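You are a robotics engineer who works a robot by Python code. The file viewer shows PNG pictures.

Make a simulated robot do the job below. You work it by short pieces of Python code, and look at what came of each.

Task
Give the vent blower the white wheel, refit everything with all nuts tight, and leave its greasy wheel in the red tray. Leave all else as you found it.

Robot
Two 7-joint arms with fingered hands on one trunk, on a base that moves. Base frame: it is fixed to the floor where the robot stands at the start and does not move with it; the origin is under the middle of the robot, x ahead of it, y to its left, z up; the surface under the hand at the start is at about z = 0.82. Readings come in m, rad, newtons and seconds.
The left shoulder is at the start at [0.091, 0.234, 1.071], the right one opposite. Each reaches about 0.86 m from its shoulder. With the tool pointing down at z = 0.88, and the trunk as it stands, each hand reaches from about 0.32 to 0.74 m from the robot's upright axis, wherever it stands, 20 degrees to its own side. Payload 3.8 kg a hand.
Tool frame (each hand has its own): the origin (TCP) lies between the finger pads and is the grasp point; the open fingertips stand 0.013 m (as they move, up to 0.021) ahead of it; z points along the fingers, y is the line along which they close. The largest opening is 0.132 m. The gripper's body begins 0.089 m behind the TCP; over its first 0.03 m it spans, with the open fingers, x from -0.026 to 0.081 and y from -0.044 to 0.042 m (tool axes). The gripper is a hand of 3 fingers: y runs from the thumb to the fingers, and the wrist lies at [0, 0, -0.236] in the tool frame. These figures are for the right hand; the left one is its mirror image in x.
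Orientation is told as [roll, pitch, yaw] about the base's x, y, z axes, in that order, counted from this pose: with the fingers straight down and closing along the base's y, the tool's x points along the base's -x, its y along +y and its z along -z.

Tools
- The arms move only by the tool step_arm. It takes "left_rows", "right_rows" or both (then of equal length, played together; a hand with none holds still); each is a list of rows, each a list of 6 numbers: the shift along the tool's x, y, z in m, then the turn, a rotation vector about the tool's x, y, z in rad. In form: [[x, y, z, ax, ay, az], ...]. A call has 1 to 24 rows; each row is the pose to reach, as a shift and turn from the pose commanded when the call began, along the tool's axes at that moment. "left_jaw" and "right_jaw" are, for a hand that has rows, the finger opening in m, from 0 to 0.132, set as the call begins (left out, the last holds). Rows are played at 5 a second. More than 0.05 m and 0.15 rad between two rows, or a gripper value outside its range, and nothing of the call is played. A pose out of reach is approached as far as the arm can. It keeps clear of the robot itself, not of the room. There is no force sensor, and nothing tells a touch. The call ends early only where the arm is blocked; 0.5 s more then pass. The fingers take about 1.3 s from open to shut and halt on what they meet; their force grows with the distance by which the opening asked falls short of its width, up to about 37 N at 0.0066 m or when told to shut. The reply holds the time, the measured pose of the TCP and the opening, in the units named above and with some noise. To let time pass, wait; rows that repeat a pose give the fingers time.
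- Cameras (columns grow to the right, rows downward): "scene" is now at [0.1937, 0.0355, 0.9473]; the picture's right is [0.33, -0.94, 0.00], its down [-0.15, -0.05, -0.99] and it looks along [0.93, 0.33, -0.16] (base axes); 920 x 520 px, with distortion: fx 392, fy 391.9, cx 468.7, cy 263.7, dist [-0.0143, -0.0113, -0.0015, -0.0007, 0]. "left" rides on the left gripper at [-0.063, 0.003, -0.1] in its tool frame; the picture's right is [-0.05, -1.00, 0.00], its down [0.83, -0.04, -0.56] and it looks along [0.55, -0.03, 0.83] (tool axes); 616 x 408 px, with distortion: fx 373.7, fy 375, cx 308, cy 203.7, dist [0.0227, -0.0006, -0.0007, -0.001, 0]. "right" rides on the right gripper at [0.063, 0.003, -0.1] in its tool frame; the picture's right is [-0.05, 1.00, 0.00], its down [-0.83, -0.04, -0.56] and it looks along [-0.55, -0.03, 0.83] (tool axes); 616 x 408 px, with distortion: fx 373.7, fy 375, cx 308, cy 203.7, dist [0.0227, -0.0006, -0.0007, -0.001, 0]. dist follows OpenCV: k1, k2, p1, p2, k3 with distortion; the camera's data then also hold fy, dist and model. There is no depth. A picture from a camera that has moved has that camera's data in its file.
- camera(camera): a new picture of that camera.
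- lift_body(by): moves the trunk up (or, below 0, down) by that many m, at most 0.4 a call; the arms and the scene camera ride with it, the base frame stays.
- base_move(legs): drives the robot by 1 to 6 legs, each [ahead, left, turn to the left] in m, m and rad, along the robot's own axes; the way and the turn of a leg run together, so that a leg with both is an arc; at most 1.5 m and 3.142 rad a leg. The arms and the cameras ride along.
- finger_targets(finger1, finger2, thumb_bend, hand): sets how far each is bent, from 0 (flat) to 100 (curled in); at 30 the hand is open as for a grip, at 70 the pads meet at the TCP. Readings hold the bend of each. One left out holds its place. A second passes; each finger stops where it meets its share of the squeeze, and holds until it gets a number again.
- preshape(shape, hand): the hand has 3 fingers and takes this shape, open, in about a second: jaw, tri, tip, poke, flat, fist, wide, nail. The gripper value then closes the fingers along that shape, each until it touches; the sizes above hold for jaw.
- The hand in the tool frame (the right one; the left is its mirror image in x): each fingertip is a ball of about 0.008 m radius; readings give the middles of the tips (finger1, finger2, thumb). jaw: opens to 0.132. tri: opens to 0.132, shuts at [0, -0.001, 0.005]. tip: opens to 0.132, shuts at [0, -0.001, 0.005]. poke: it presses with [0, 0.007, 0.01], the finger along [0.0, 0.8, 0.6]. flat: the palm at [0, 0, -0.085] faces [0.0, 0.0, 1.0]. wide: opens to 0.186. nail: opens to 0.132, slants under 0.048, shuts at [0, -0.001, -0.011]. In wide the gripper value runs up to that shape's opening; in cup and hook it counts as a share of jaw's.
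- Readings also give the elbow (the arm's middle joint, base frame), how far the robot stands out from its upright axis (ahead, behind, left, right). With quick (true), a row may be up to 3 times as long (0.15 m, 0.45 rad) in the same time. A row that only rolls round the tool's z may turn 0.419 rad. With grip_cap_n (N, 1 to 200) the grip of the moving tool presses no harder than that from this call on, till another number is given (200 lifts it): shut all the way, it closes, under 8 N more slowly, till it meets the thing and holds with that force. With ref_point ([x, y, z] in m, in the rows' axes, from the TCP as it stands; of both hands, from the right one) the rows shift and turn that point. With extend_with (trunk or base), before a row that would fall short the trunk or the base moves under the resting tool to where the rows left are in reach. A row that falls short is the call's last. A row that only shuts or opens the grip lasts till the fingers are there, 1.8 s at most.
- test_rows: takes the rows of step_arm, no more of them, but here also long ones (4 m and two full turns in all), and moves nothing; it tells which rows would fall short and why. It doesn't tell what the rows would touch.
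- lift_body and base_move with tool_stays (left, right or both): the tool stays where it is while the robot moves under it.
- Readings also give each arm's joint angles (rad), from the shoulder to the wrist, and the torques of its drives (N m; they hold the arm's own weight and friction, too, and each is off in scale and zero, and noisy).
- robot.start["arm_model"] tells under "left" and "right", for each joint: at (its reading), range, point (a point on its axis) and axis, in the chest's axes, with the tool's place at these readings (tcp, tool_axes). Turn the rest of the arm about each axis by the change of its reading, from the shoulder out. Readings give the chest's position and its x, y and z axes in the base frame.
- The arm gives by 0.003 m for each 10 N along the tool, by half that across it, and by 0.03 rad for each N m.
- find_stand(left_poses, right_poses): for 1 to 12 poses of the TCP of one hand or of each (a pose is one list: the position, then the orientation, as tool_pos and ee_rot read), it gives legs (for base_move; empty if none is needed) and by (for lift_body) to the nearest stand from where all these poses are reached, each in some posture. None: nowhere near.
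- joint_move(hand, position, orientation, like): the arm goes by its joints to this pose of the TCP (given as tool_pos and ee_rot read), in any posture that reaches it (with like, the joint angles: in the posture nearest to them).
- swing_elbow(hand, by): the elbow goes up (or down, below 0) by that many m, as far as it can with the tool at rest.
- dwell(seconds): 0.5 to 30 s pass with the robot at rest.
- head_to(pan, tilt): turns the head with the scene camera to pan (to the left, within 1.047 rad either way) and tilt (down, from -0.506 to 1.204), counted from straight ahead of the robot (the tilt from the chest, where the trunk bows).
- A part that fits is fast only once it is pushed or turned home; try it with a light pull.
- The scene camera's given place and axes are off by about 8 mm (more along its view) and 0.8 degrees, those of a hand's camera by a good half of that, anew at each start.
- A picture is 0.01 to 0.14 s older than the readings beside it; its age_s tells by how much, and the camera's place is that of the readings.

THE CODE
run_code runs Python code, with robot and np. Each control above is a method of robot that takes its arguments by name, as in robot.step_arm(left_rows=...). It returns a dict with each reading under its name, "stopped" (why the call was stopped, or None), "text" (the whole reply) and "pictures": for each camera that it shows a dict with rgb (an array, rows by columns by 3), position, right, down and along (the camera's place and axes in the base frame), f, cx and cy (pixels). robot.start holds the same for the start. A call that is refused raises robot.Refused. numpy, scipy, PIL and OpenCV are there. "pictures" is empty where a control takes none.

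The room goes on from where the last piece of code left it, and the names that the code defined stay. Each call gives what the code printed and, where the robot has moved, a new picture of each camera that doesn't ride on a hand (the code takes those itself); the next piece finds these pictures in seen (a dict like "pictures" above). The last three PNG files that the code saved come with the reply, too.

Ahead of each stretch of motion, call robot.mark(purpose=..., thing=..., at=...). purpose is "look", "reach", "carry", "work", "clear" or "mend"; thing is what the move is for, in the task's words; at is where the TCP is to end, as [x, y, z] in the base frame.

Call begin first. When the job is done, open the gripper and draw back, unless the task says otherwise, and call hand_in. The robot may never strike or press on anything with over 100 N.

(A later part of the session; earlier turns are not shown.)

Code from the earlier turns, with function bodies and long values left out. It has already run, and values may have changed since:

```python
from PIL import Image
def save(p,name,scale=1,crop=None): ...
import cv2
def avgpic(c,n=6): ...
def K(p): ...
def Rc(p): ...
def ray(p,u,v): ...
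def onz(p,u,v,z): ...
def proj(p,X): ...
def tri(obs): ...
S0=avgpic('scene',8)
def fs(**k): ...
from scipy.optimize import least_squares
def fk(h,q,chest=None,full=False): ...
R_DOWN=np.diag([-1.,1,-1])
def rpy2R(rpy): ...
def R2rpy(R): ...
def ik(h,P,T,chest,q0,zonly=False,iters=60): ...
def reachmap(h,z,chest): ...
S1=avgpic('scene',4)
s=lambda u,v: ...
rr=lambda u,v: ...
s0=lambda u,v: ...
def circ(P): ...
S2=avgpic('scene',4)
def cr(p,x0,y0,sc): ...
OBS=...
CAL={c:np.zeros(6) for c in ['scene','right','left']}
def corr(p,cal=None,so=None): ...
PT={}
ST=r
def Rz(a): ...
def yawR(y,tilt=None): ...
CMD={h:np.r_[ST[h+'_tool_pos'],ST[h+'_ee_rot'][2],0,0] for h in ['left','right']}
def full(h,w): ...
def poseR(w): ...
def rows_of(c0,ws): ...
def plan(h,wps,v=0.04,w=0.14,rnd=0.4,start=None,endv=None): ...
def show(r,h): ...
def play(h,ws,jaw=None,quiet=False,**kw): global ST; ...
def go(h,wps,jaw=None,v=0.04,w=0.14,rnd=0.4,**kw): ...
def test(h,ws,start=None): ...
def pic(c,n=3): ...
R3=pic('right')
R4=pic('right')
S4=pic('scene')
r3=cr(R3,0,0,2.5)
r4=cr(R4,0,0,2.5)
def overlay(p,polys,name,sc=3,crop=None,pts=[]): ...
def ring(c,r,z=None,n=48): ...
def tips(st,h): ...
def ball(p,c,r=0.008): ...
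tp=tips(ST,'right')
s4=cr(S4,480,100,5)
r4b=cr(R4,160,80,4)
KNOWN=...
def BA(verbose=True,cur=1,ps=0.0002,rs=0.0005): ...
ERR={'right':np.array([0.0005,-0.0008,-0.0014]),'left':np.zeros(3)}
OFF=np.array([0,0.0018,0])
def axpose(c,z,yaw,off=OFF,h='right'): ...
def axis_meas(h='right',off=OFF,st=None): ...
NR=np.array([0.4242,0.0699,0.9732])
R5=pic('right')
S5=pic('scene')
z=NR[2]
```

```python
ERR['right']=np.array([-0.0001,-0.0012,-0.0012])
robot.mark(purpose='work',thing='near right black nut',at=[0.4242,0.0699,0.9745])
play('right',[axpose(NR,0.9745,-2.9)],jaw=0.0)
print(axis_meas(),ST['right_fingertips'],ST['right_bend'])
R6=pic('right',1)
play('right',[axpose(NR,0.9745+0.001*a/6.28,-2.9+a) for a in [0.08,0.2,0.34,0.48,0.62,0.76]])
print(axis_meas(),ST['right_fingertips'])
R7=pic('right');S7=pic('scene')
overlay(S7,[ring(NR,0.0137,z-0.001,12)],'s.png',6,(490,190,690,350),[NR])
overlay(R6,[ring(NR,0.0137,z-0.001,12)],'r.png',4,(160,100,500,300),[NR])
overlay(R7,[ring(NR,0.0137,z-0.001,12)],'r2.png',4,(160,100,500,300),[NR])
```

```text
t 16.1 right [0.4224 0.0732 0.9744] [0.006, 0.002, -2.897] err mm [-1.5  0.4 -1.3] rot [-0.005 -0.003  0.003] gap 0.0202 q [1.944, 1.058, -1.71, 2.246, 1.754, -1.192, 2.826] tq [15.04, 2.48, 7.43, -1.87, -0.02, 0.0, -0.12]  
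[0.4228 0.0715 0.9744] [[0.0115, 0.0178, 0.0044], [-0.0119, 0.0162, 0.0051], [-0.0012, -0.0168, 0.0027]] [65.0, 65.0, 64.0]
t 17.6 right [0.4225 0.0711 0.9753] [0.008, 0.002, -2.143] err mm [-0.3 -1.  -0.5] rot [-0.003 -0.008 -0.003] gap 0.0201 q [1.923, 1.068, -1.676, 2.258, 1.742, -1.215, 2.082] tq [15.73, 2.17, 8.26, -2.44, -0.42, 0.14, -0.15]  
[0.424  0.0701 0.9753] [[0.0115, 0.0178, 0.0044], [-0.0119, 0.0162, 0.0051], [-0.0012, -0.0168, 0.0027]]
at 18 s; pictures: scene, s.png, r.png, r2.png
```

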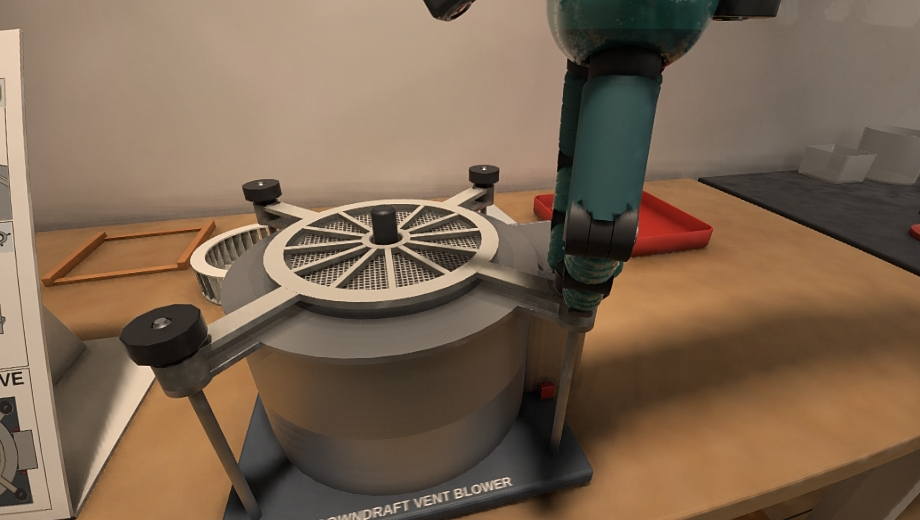

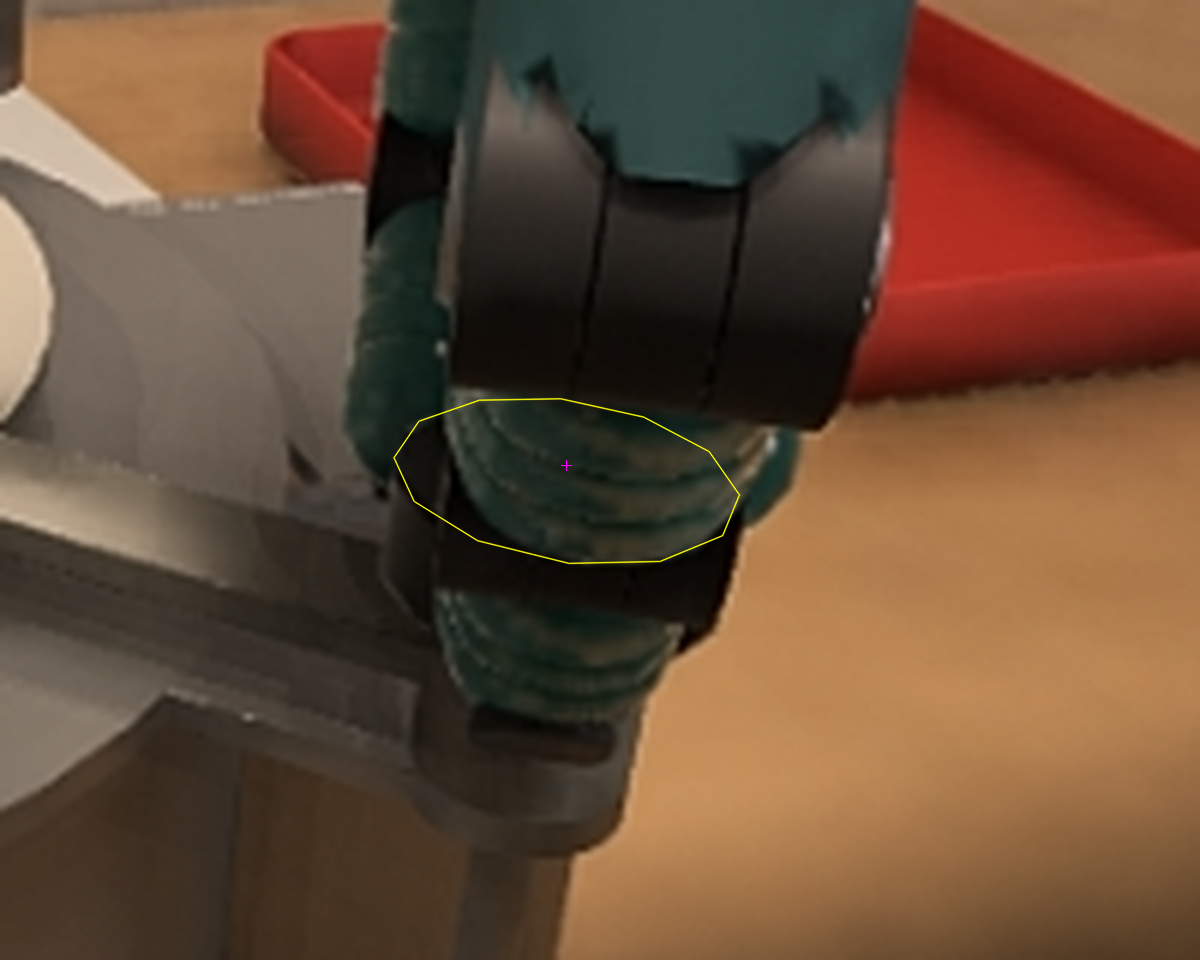

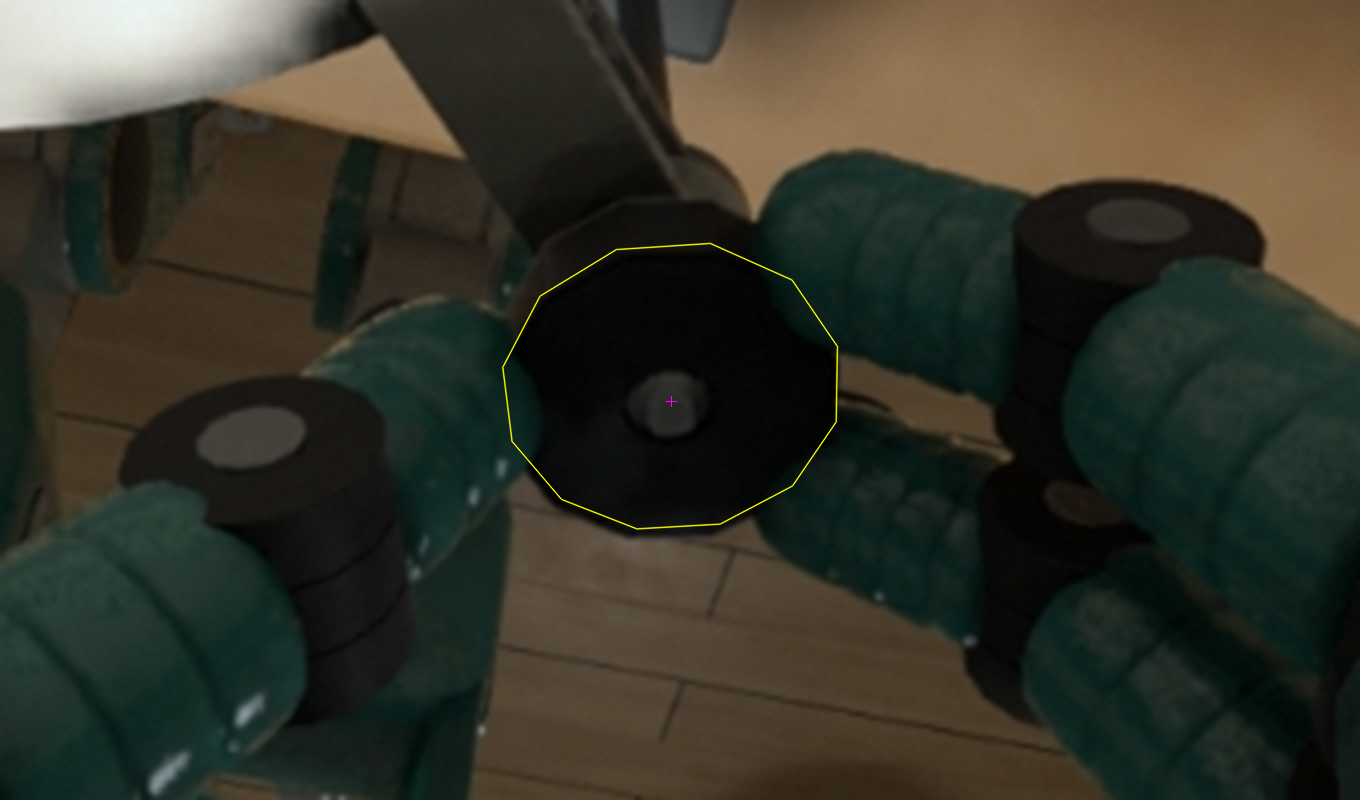

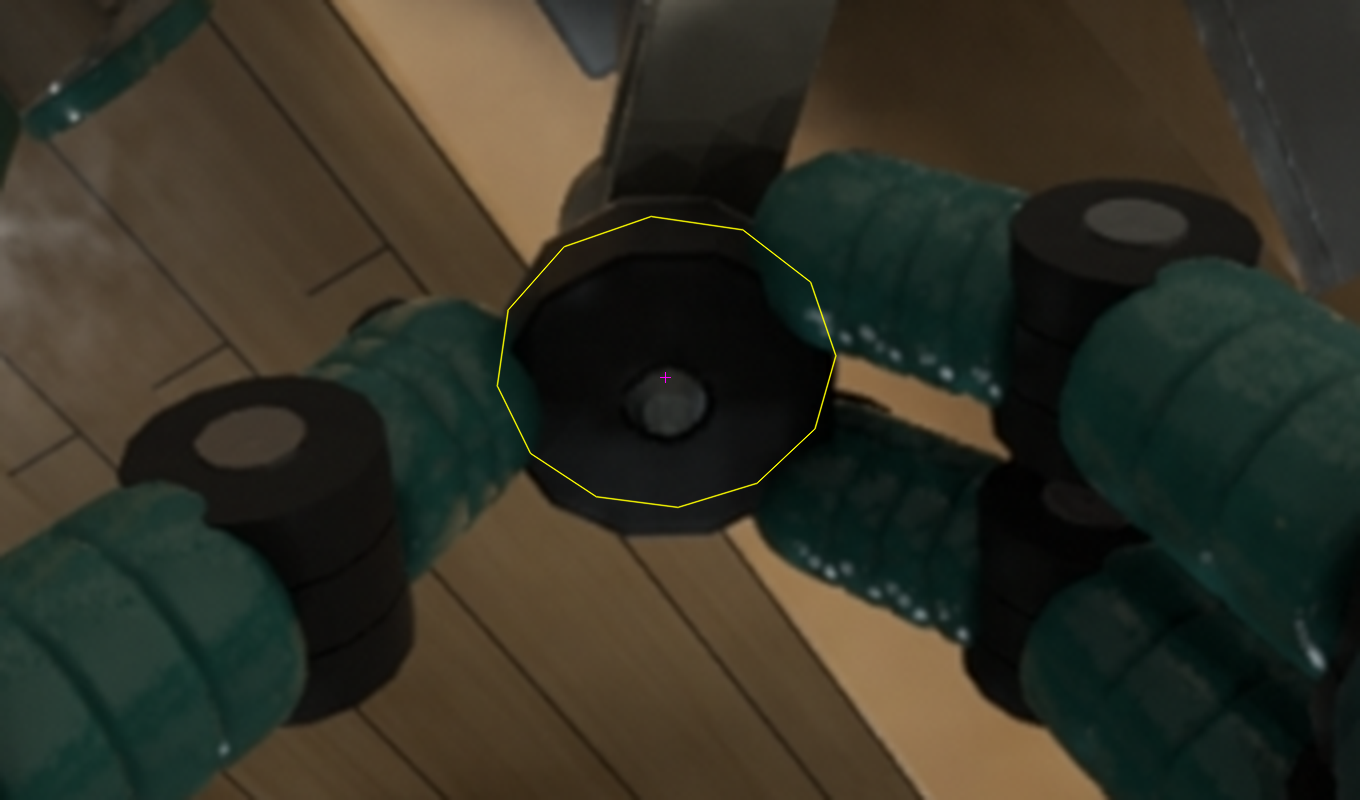

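```python
def angs(a0,a1,wmax=0.41):
    L=abs(a1-a0); n=1
    while True:
        n+=1; st=np.ones(n); st[0]=0.6; st[-1]=0.5
        if st.sum()*wmax>=L: break
    return a0+(a1-a0)*np.cumsum(st)/st.sum()
ws=[axpose(NR,0.9745+0.001*(a+2.9)/6.283,a) for a in angs(-2.14,2.7)]
try:
    play('right',ws)
except robot.Refused as e: print('refused',e)
print(axis_meas(),ST['right_fingertips'])
R8=pic('right');S8=pic('scene')
overlay(S8,[ring(NR,0.0137,z-0.001,12)],'s.png',6,(490,190,690,350),[NR])
overlay(R8,[ring(NR,0.0137,z-0.001,12)],'r2.png',4,(160,100,500,300),[NR])
```

```text
t 20.6 right [0.425  0.0722 0.976 ] [0.004, -0.003, 2.698] err mm [-0.1 -0.5 -0.6] rot [-0.002  0.004 -0.002] gap 0.02 q [1.737, 1.066, -1.445, 2.244, 1.702, -1.377, -2.749] tq [15.5, 3.63, 8.1, -1.65, -0.59, 0.06, -0.13]  
[0.4242 0.0706 0.976 ] [[0.0115, 0.0178, 0.0044], [-0.0118, 0.0169, 0.0051], [-0.0012, -0.0168, 0.0027]]
at 21 s; pictures: scene, s.png, r2.png
```

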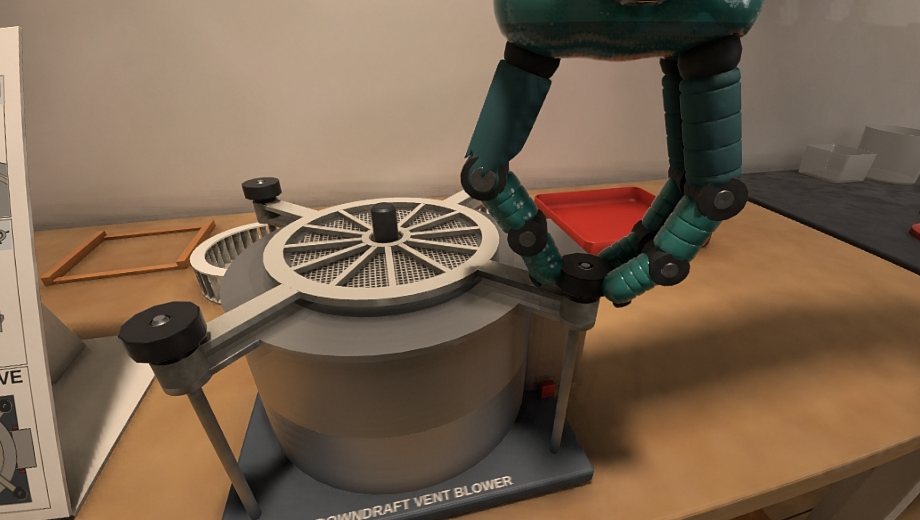

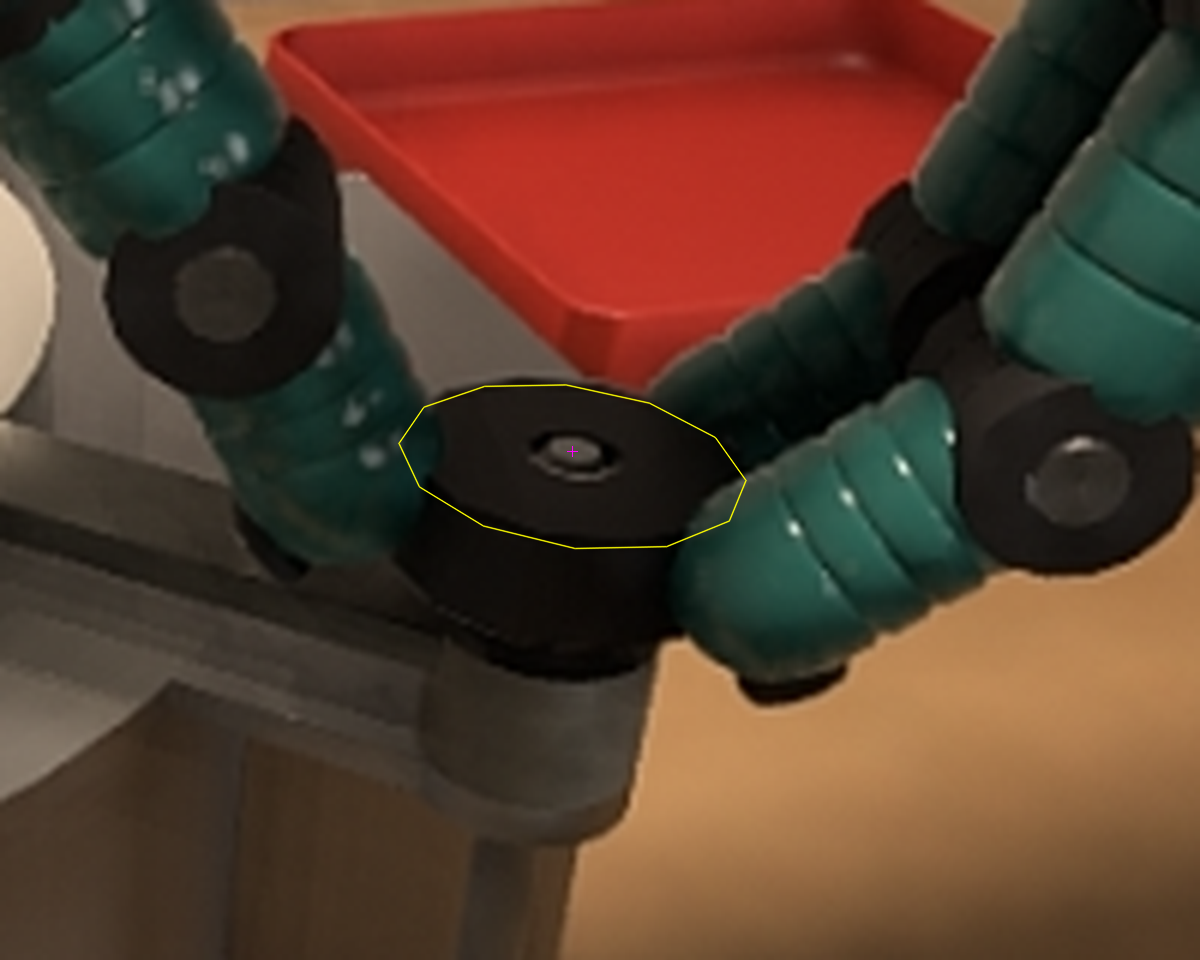

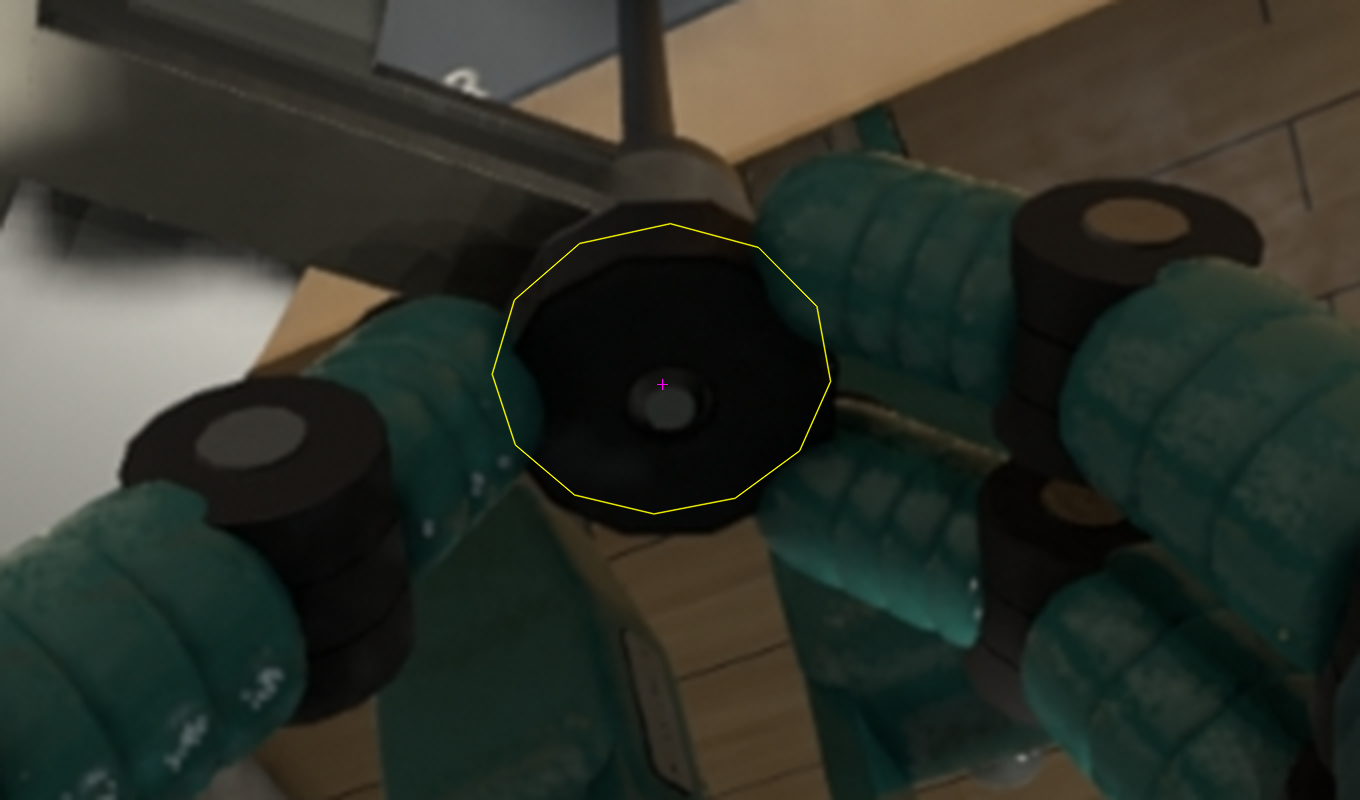

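```python
ERR['right']=np.array([-0.0002,-0.0009,-0.0008])
PITCH=0.001
def lastyaw(h='right'): return CMD[h][3]
NUT={'turn':5.6}
def back(c,zc,a1,jaw=0.036,h='right',off=OFF):
    a0=lastyaw(h)
    return play(h,[CMD[h].copy()]+[axpose(c,zc,a,off,h) for a in angs(a0,a1)],jaw=jaw,quiet=True)
def turn(c,z0,a1,jaw=0.0,h='right',off=OFF,pitch=PITCH,quiet=False,**kw):
    a0=lastyaw(h)
    return play(h,[CMD[h].copy()]+[axpose(c,z0+pitch*(a-a0)/6.283,a,off,h) for a in angs(a0,a1)],jaw=jaw,quiet=quiet,**kw)
for i in range(4):
    zc=0.9745+PITCH*NUT['turn']/6.283
    r=back(NR,zc,-3.0); print('t',r['clock'],r['right_joint angles'],r['right_finger_gap'])
    turn(NR,zc,2.75,jaw=0.012); NUT['turn']+=5.75
R8=pic('right');S8=pic('scene')
dz=PITCH*NUT['turn']/6.283; print(dz)
overlay(S8,[ring(NR,0.0137,z-0.001+dz,12),ring(NR,0.0085,0.957+dz),ring(NR,0.0095,0.957)],'s.png',6,(490,190,690,350),[NR])
overlay(R8,[ring(NR,0.0137,z-0.001+dz,12)],'r2.png',4,(160,100,500,300),[NR])
```

```text
t 25.6 [1.974, 1.066, -1.73, 2.25, 1.768, -1.178, 2.918] 0.0352
t 29.9 right [0.4255 0.072  0.9764] [0.003, 0.0, 2.751] err mm [ 0.4 -0.5 -0.7] rot [-0.003  0.001  0.001] gap 0.0238 q [1.724, 1.065, -1.438, 2.241, 1.696, -1.381, -2.803] tq [12.58, 1.8, 6.58, -0.47, 0.59, 0.18, -0.15]  
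t 34.3 [1.967, 1.07, -1.716, 2.253, 1.766, -1.185, 2.927] 0.0363
t 38.5 right [0.4248 0.0702 0.9767] [0.004, -0.001, 2.75] err mm [-0.3 -2.3 -1.3] rot [-0.003  0.002  0.   ] gap 0.0212 q [1.721, 1.063, -1.436, 2.238, 1.7, -1.384, -2.805] tq [14.22, 2.61, 7.14, -0.65, 0.3, 0.24, -0.09]  
t 43.2 [1.979, 1.07, -1.726, 2.255, 1.77, -1.178, 2.925] 0.0368
t 47.3 right [0.4247 0.0715 0.9783] [0.003, -0.001, 2.751] err mm [-0.4 -1.  -0.6] rot [-0.002  0.002  0.001] gap 0.0208 q [1.728, 1.065, -1.435, 2.243, 1.698, -1.386, -2.8] tq [13.49, 2.29, 7.29, -0.89, 0.35, 0.23, -0.07]  
t 51.8 [1.969, 1.065, -1.724, 2.246, 1.77, -1.182, 2.925] 0.0356
t 55.8 right [0.4251 0.072  0.9792] [0.001, 0.004, 2.751] err mm [ 0.  -0.5 -0.7] rot [-0.002 -0.003  0.001] gap 0.0222 q [1.721, 1.065, -1.428, 2.244, 1.696, -1.388, -2.8] tq [12.57, 1.84, 6.79, -0.86, 0.63, 0.13, -0.1]  
0.004551965621518383
at 56 s; pictures: scene, s.png, r2.png
```

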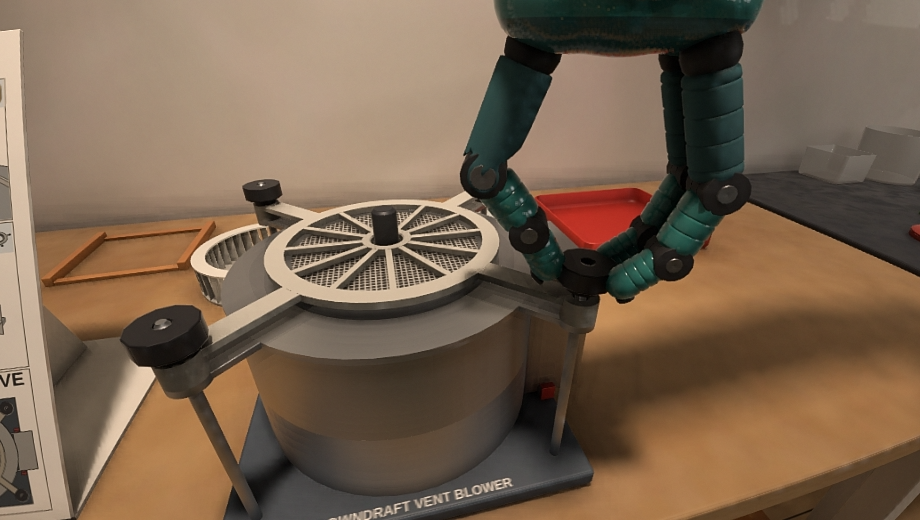

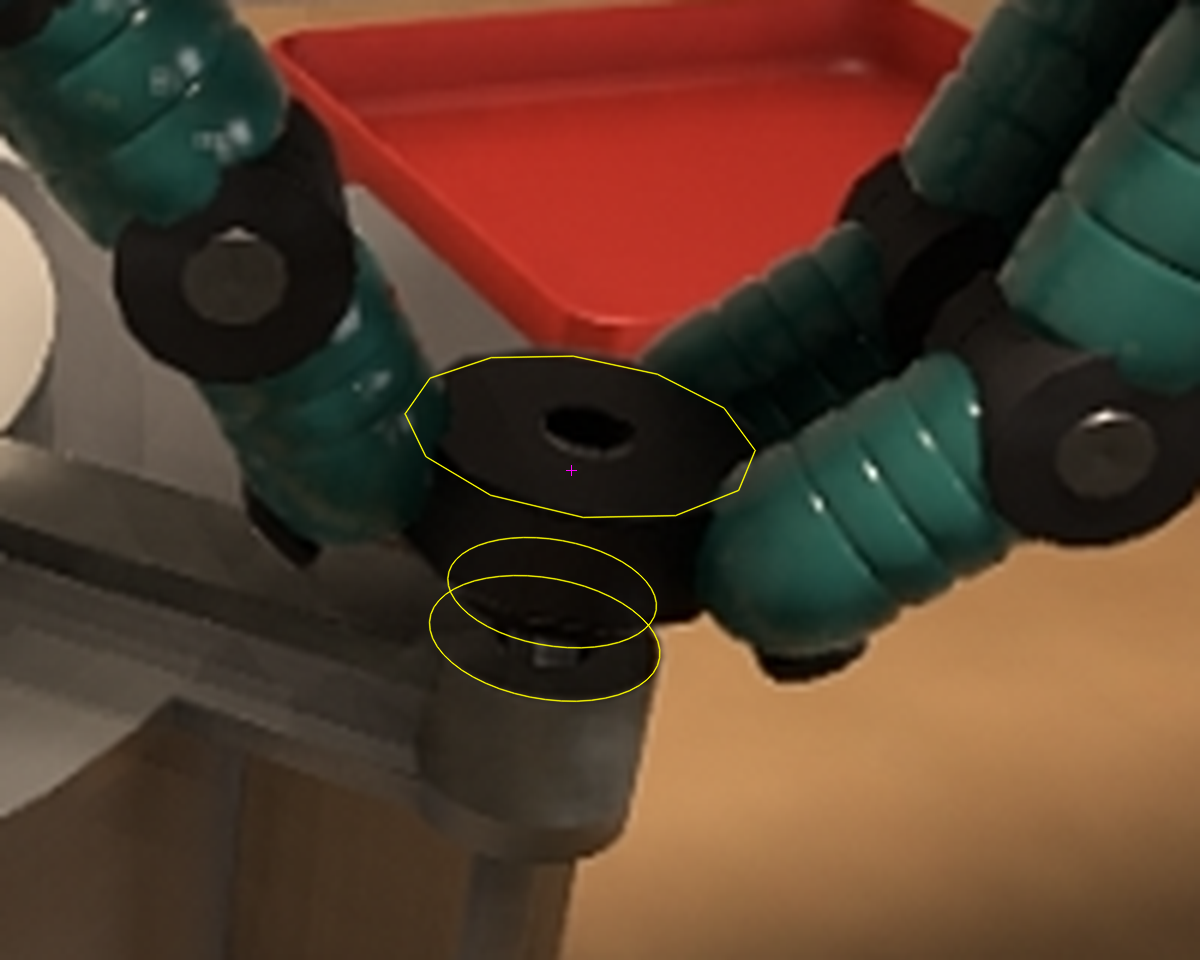

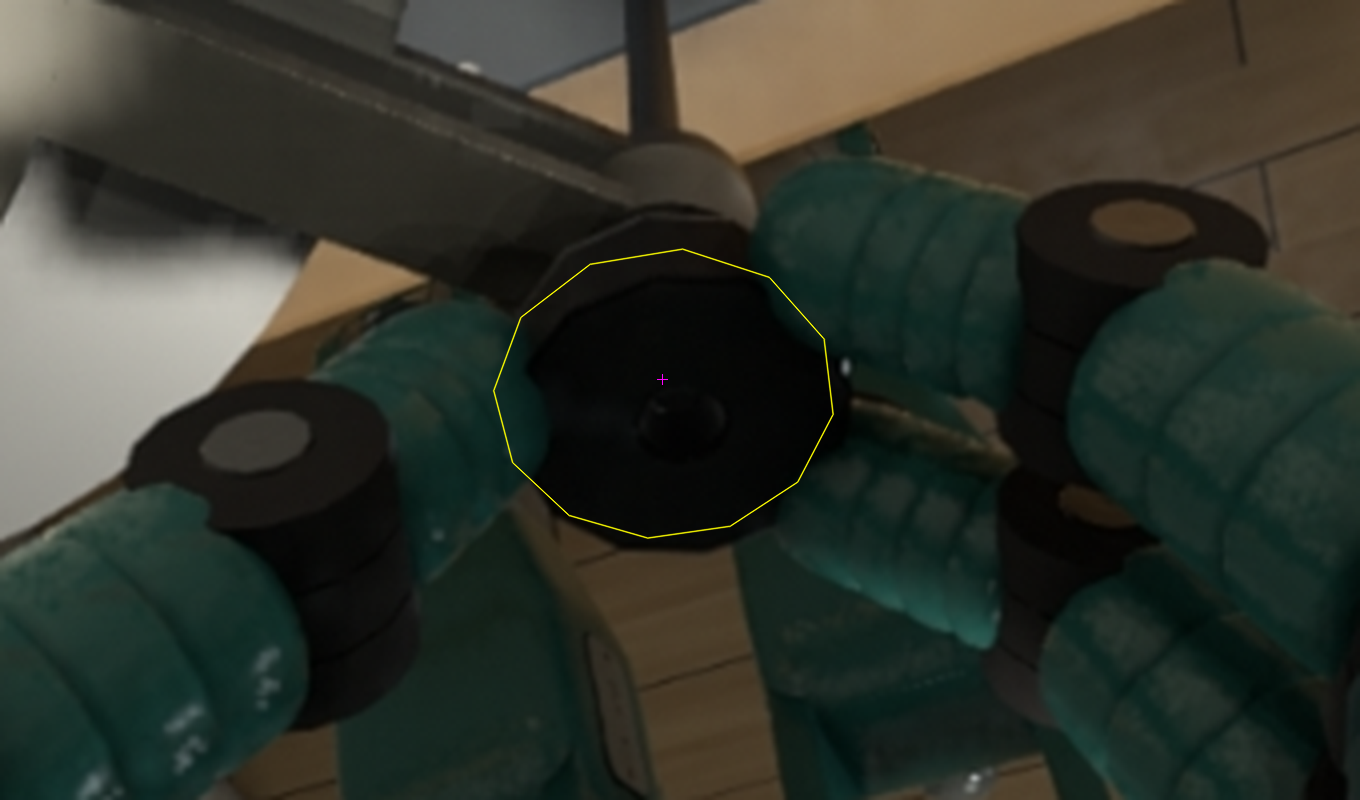

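```python
def bright(p,g=0.5):
    q=dict(p); q['rgb']=(255*(p['rgb']/255.)**g).astype(np.uint8); return q
S8=pic('scene',10);R8=pic('right',10)
overlay(bright(S8),[],'s.png',12,(545,240,630,340),[NR])
overlay(bright(R8),[],'r2.png',9,(270,120,390,250),[NR])
```

```text
at 56 s; pictures: s.png, r2.png
```

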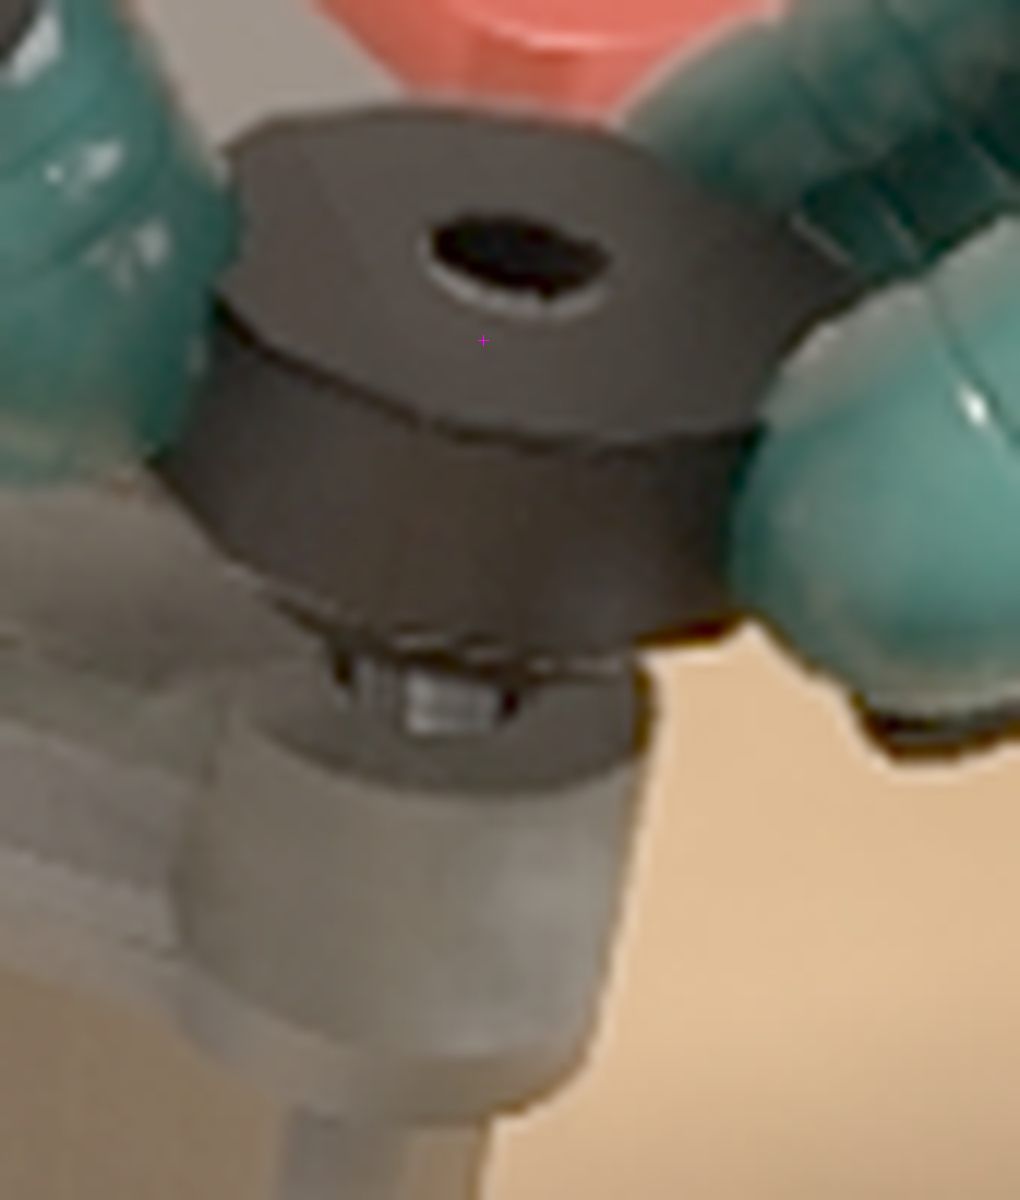

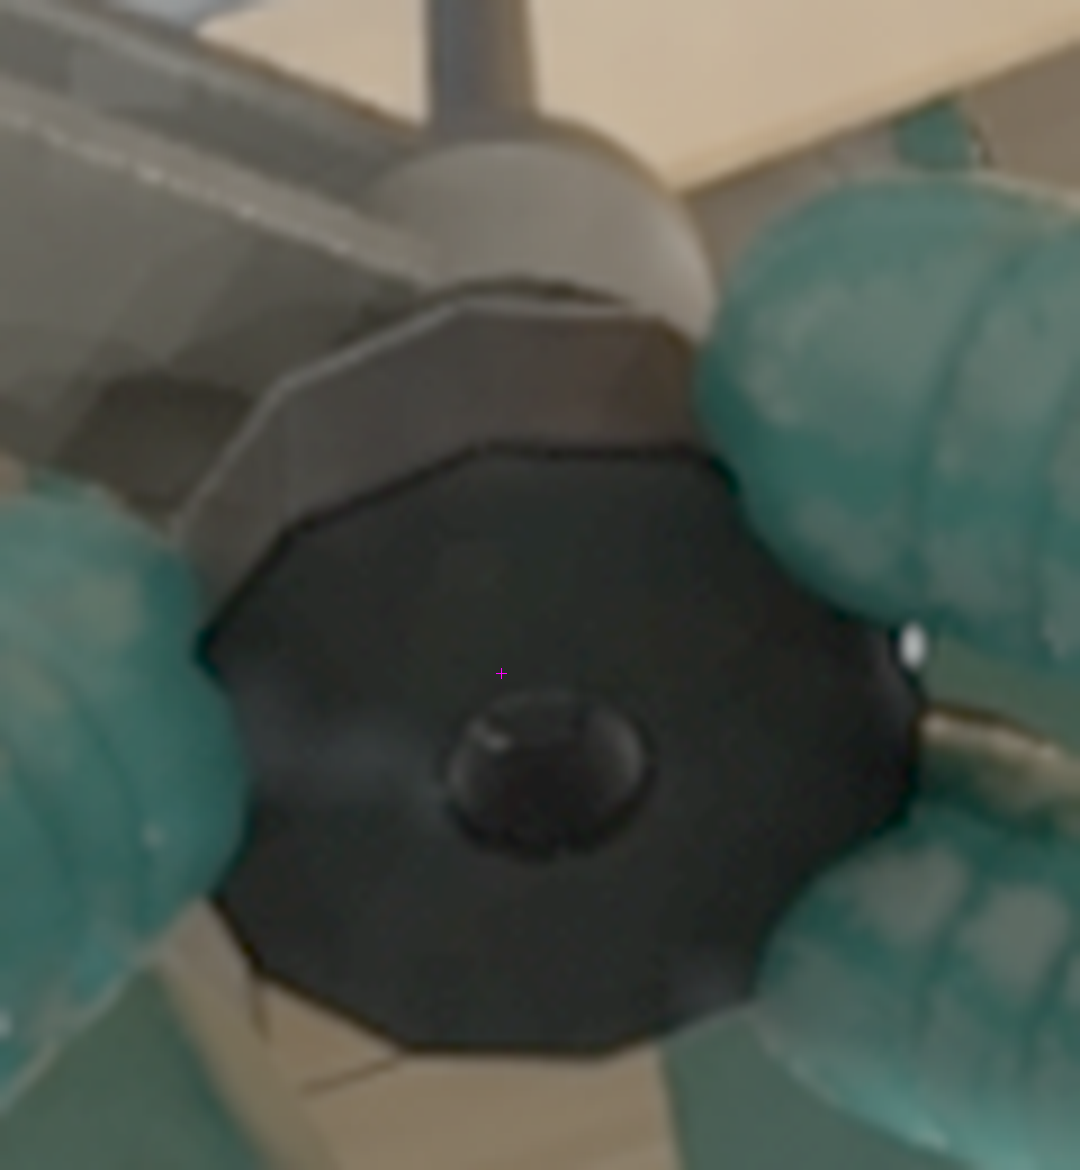

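```python
w=CMD['right'].copy(); w[2]+=0.003
play('right',[w])
S9=pic('scene',6);R9=pic('right',6)
overlay(bright(S9),[],'s.png',12,(545,230,630,330),[NR])
overlay(bright(R9),[],'r2.png',9,(270,120,390,250),[NR])
```

```text
t 56.4 right [0.4254 0.0724 0.9814] [-0.001, 0.002, 2.747] err mm [ 0.3 -0.1 -1.5] rot [ 0.    -0.002 -0.003] gap 0.0222 q [1.726, 1.066, -1.422, 2.241, 1.707, -1.391, -2.8] tq [14.02, 2.82, 7.14, -1.11, 0.31, 0.12, -0.02]
at 56 s; pictures: scene, s.png, r2.png
```

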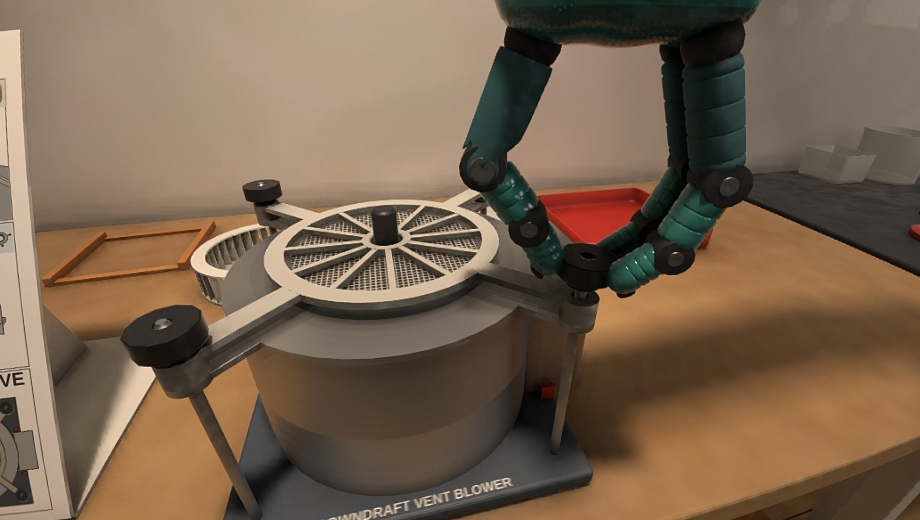

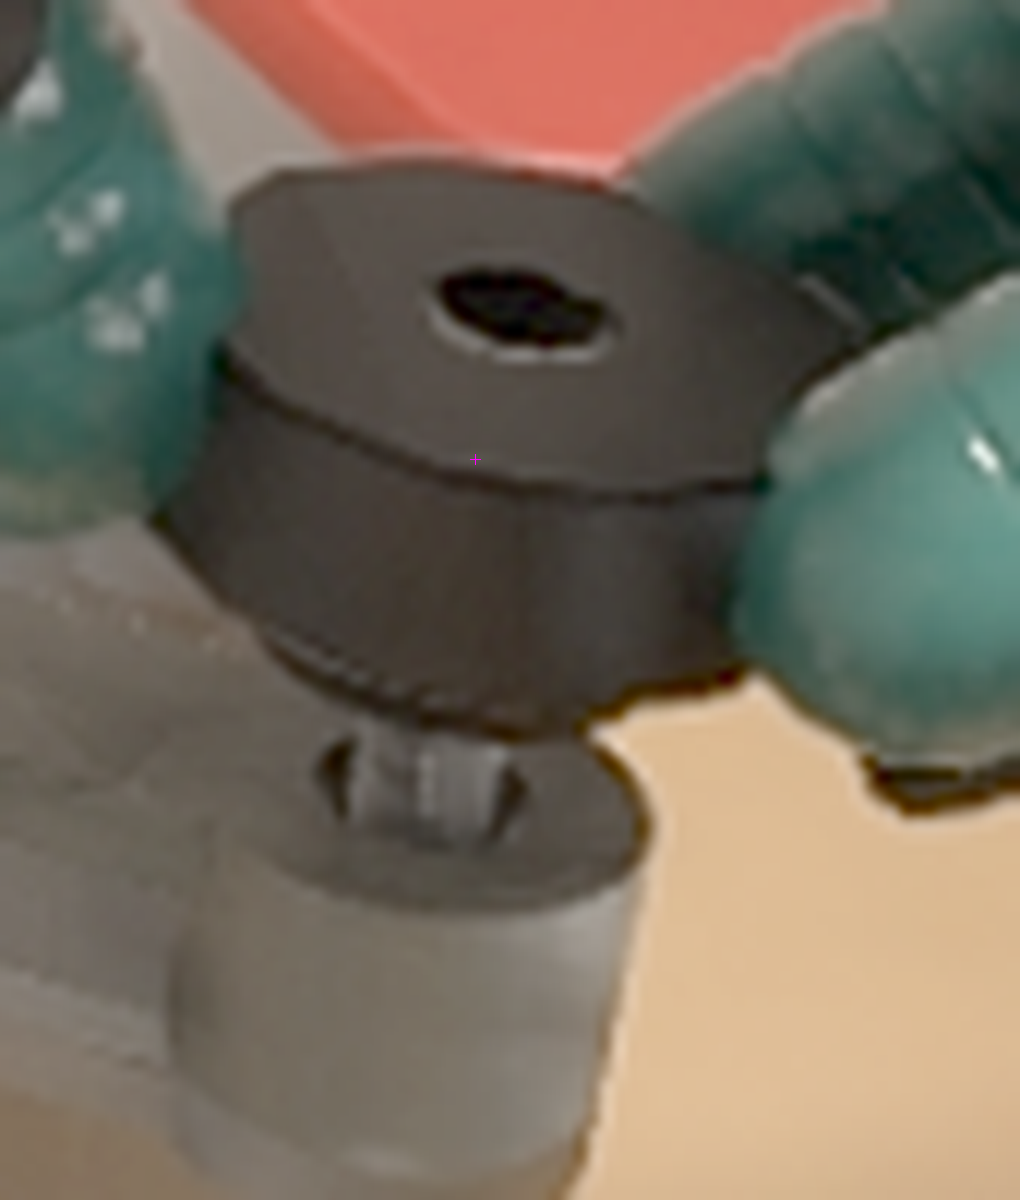

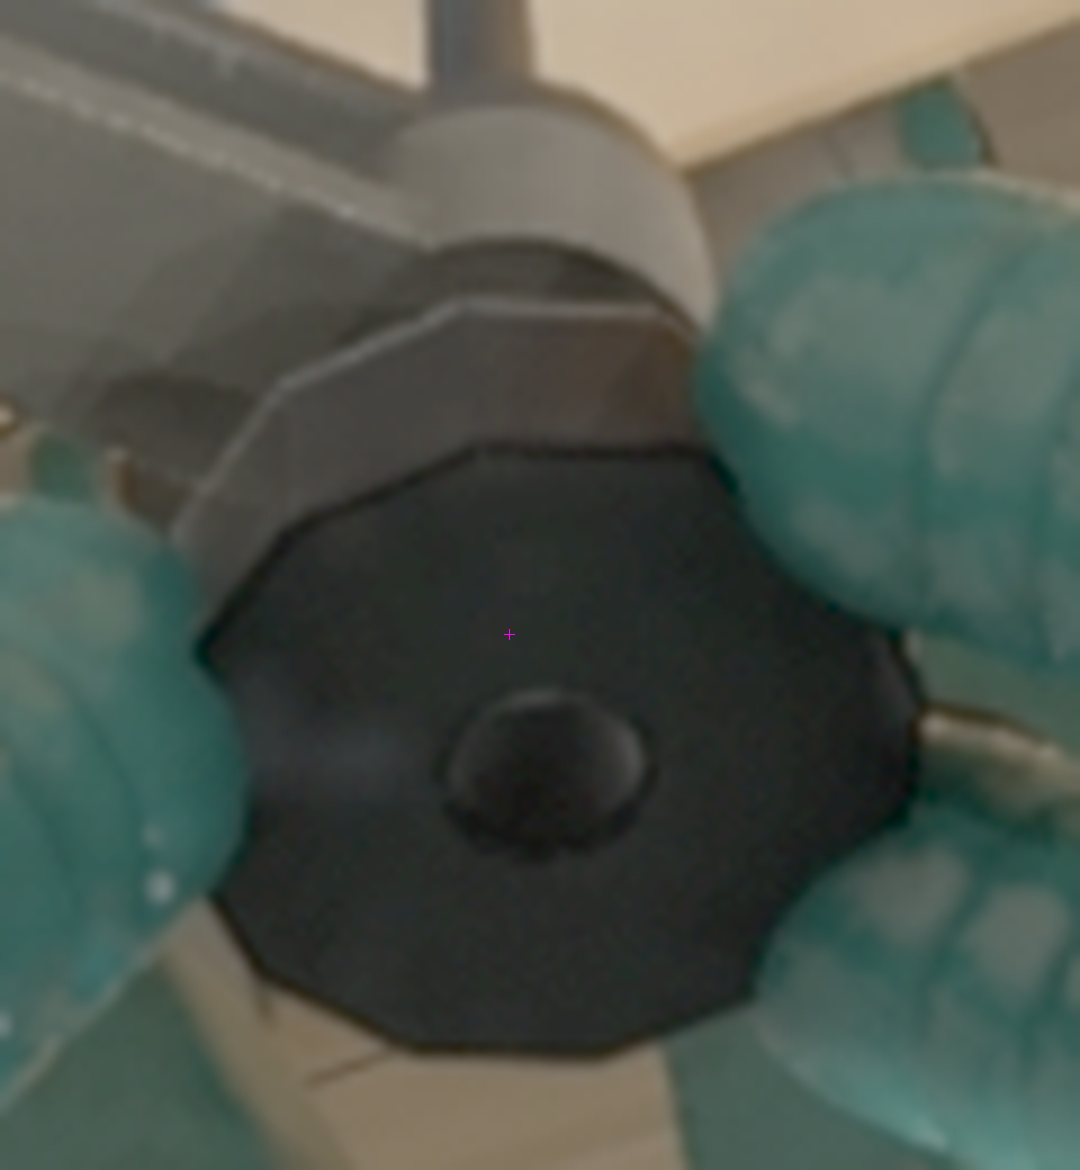

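```python
def oz(o,z): return onz(corr(o[0]),o[1],o[2],z)
for n,uv in dict(edge1=(533,100),edge2=(547,940),end1=(625,957),end2=(1290,1008),tray_nl=(1115,556),tray_nr=(1020,800),outlet1=(766,441),outlet2=(984,462)).items():
    print(n,oz(r3(*uv),0.94 if 'outlet' in n else 0.82))
for uv in [(697,179),(920,272),(920,435),(700,505),(590,260),(708,247),(594,482)]: print(uv,oz((S9,*uv),0.82))
OBS['bc']=[(S9,593.5,482.5),s0(972,952)]
print(tri([(corr(o[0]),o[1],o[2]) for o in OBS.pop('bc')]))
print(tri([(corr(S0),259,316),(corr(S1),259,452),(corr(S2),75,518)]))
overlay(S9,[np.array([[x,y,0.82] for y in np.linspace(-0.6,0.0,7)]) for x in [0.4,0.5,0.6,0.7]]+[np.array([[x,y,0.82] for x in np.linspace(0.4,0.7,7)]) for y in np.linspace(-0.6,0,7)],'s.png',1.6)
for p in [(0.5,-0.43,0.85),(0.5,-0.43,1.03),(0.62,-0.05,0.835),(0.42,-0.05,0.835),(0.68,-0.02,0.835),(0.72,-0.18,0.89),(0.76,-0.2,0.89)]:
    ch=(np.array(ST['chest position']),ST['chest axes']); print(p,ik('right',np.array(p),R_DOWN,ch,ST['right_joint angles'],True))
```

```text
edge1 [0.3743 0.1086 0.82  ]
edge2 [ 0.3407 -0.4672  0.82  ]
end1 [ 0.3974 -0.485   0.82  ]
end2 [ 0.9123 -0.5135  0.82  ]
tray_nl [ 0.6677 -0.0988  0.82  ]
tray_nr [ 0.6566 -0.2935  0.82  ]
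outlet1 [0.4746 0.0247 0.94  ]
outlet2 [0.5524 0.0212 0.94  ]
(697, 179) [ 0.9143 -0.5296  0.82  ]
(920, 272) [ 0.5099 -0.5121  0.82  ]
(920, 435) [ 0.3527 -0.2045  0.82  ]
(700, 505) [ 0.369 -0.005  0.82 ]
(590, 260) [ 0.6681 -0.1132  0.82  ]
(708, 247) [ 0.652  -0.2943  0.82  ]
(594, 482) [0.4027 0.0499 0.82  ]
(array([0.4023, 0.0505, 0.8206]), [0.00015192330910347197, 0.00015192330910357015])
(array([0.4685, 0.3659, 0.8216]), [0.0007500075161215797, 0.0006434351515741645, 0.00010698976675903684])
(0.5, -0.43, 0.85) (array([ 1.2345,  1.5359, -1.6649,  1.133 ,  2.0031, -1.0782, -2.7996]), np.float64(7.195328840528386e-05))
(0.5, -0.43, 1.03) (array([ 1.5348,  1.6959, -1.5301,  1.1697,  1.8835, -1.5126, -2.7997]), np.float64(5.506210942778339e-05))
(0.62, -0.05, 0.835) (array([ 1.4393,  0.9465, -1.5375,  1.386 ,  1.6143, -1.2091, -2.7996]), np.float64(6.219778051634658e-05))
(0.42, -0.05, 0.835) (array([ 1.3653,  1.3039, -1.6232,  2.2391,  1.3096, -1.1387, -2.8001]), np.float64(2.924503483178571e-07))
(0.68, -0.02, 0.835) (array([ 1.4736,  0.7141, -1.5168,  0.9911,  1.6732, -1.2634, -2.7993]), np.float64(3.027131581589407e-06))
(0.72, -0.18, 0.89) (array([ 1.505 ,  0.7068, -1.505 ,  0.3881,  1.8153, -1.4074, -2.7986]), np.float64(0.00015852812546249053))
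(0.76, -0.2, 0.89) (array([ 1.5247,  0.7491, -1.6296,  0.441 ,  1.9458, -1.3444, -2.6813]), np.float64(0.03722966714771273))
at 56 s; pictures: s.png
```

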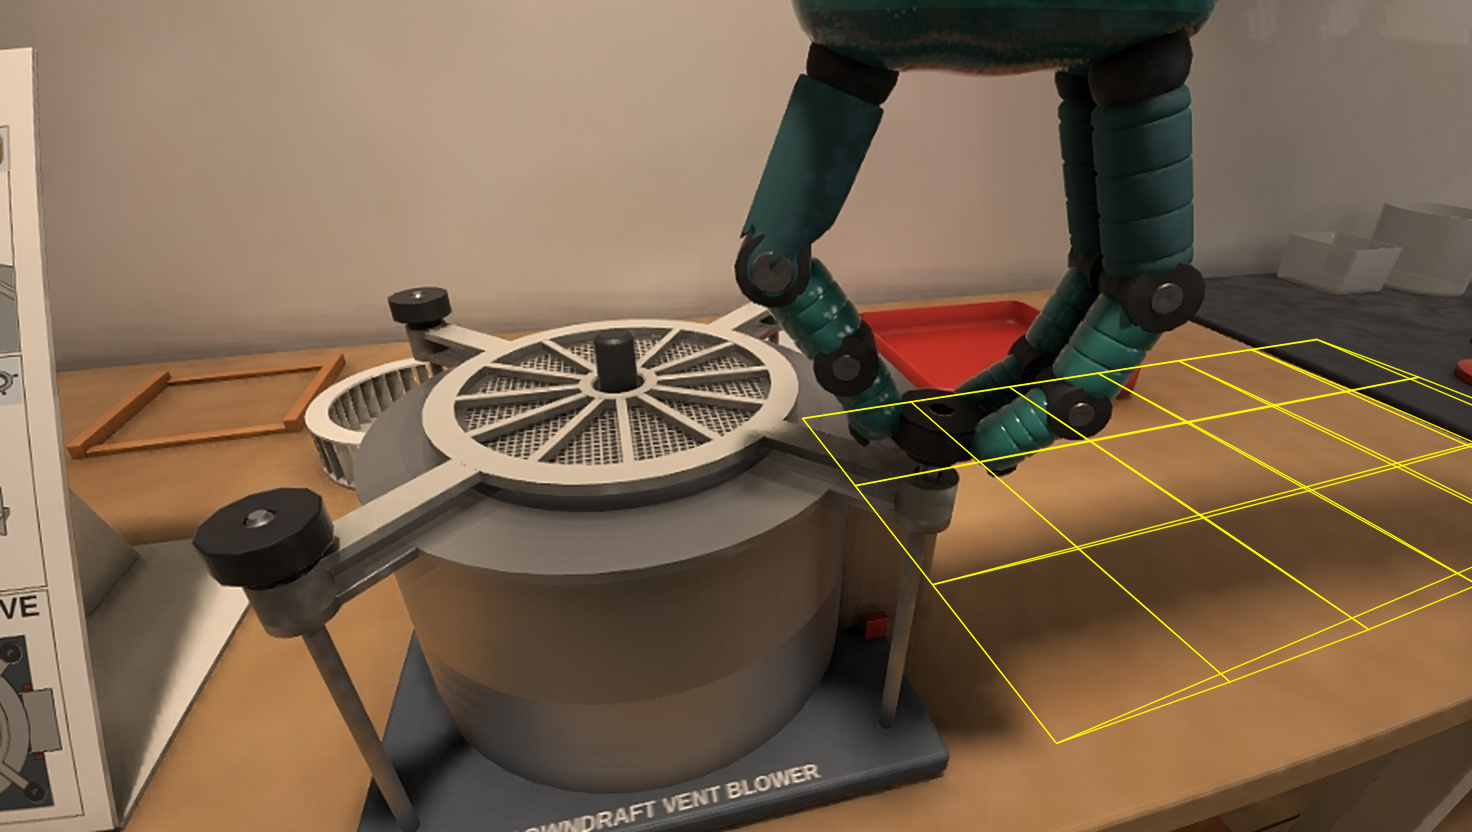

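```python
PARK={'NR':(0.615,-0.29),'FR':(0.615,-0.23),'NL':(0.615,-0.17),'FL':(0.615,-0.11)}
p=PARK['NR']; c=CMD['right']
ws=plan('right',[[c[0],c[1],1.012,2.7],[0.53,-0.10,1.0,1.4],axpose(p,0.89,0.15),axpose(p,0.85,0.0)])
print(len(ws)); test('right',ws[::2])
robot.mark(purpose='carry',thing='near right black nut',at=[p[0],p[1],0.838])
play('right',ws+[axpose(p,0.842,0),axpose(p,0.838,0)])
R10=pic('right');S10=pic('scene')
overlay(bright(R10,0.7),[ring(p,0.0137,0.8355,12)],'r2.png',4,(160,100,500,300))
overlay(S10,[ring(p,0.0137,0.8355,12),ring(p,0.0085,0.8205)],'s.png',8,(700,220,860,340))
```

```text
22
every row is in reach
right fingertips at the last pose, as now bent (base frame): [[0.602, -0.275, 0.861], [0.626, -0.273, 0.86], [0.616, -0.308, 0.863]]
t 61.5 right [ 0.6151 -0.2912  0.839 ] [-0.001, -0.005, -0.003] err mm [-0.1 -0.3  0.2] rot [-0.001 -0.005 -0.003] gap 0.022 q [1.361, 1.206, -1.63, 1.045, 1.871, -1.147, -1.508] tq [14.47, 5.84, 5.87, -2.35, 0.01, 0.29, -0.12]
at 62 s; pictures: scene, r2.png, s.png
```

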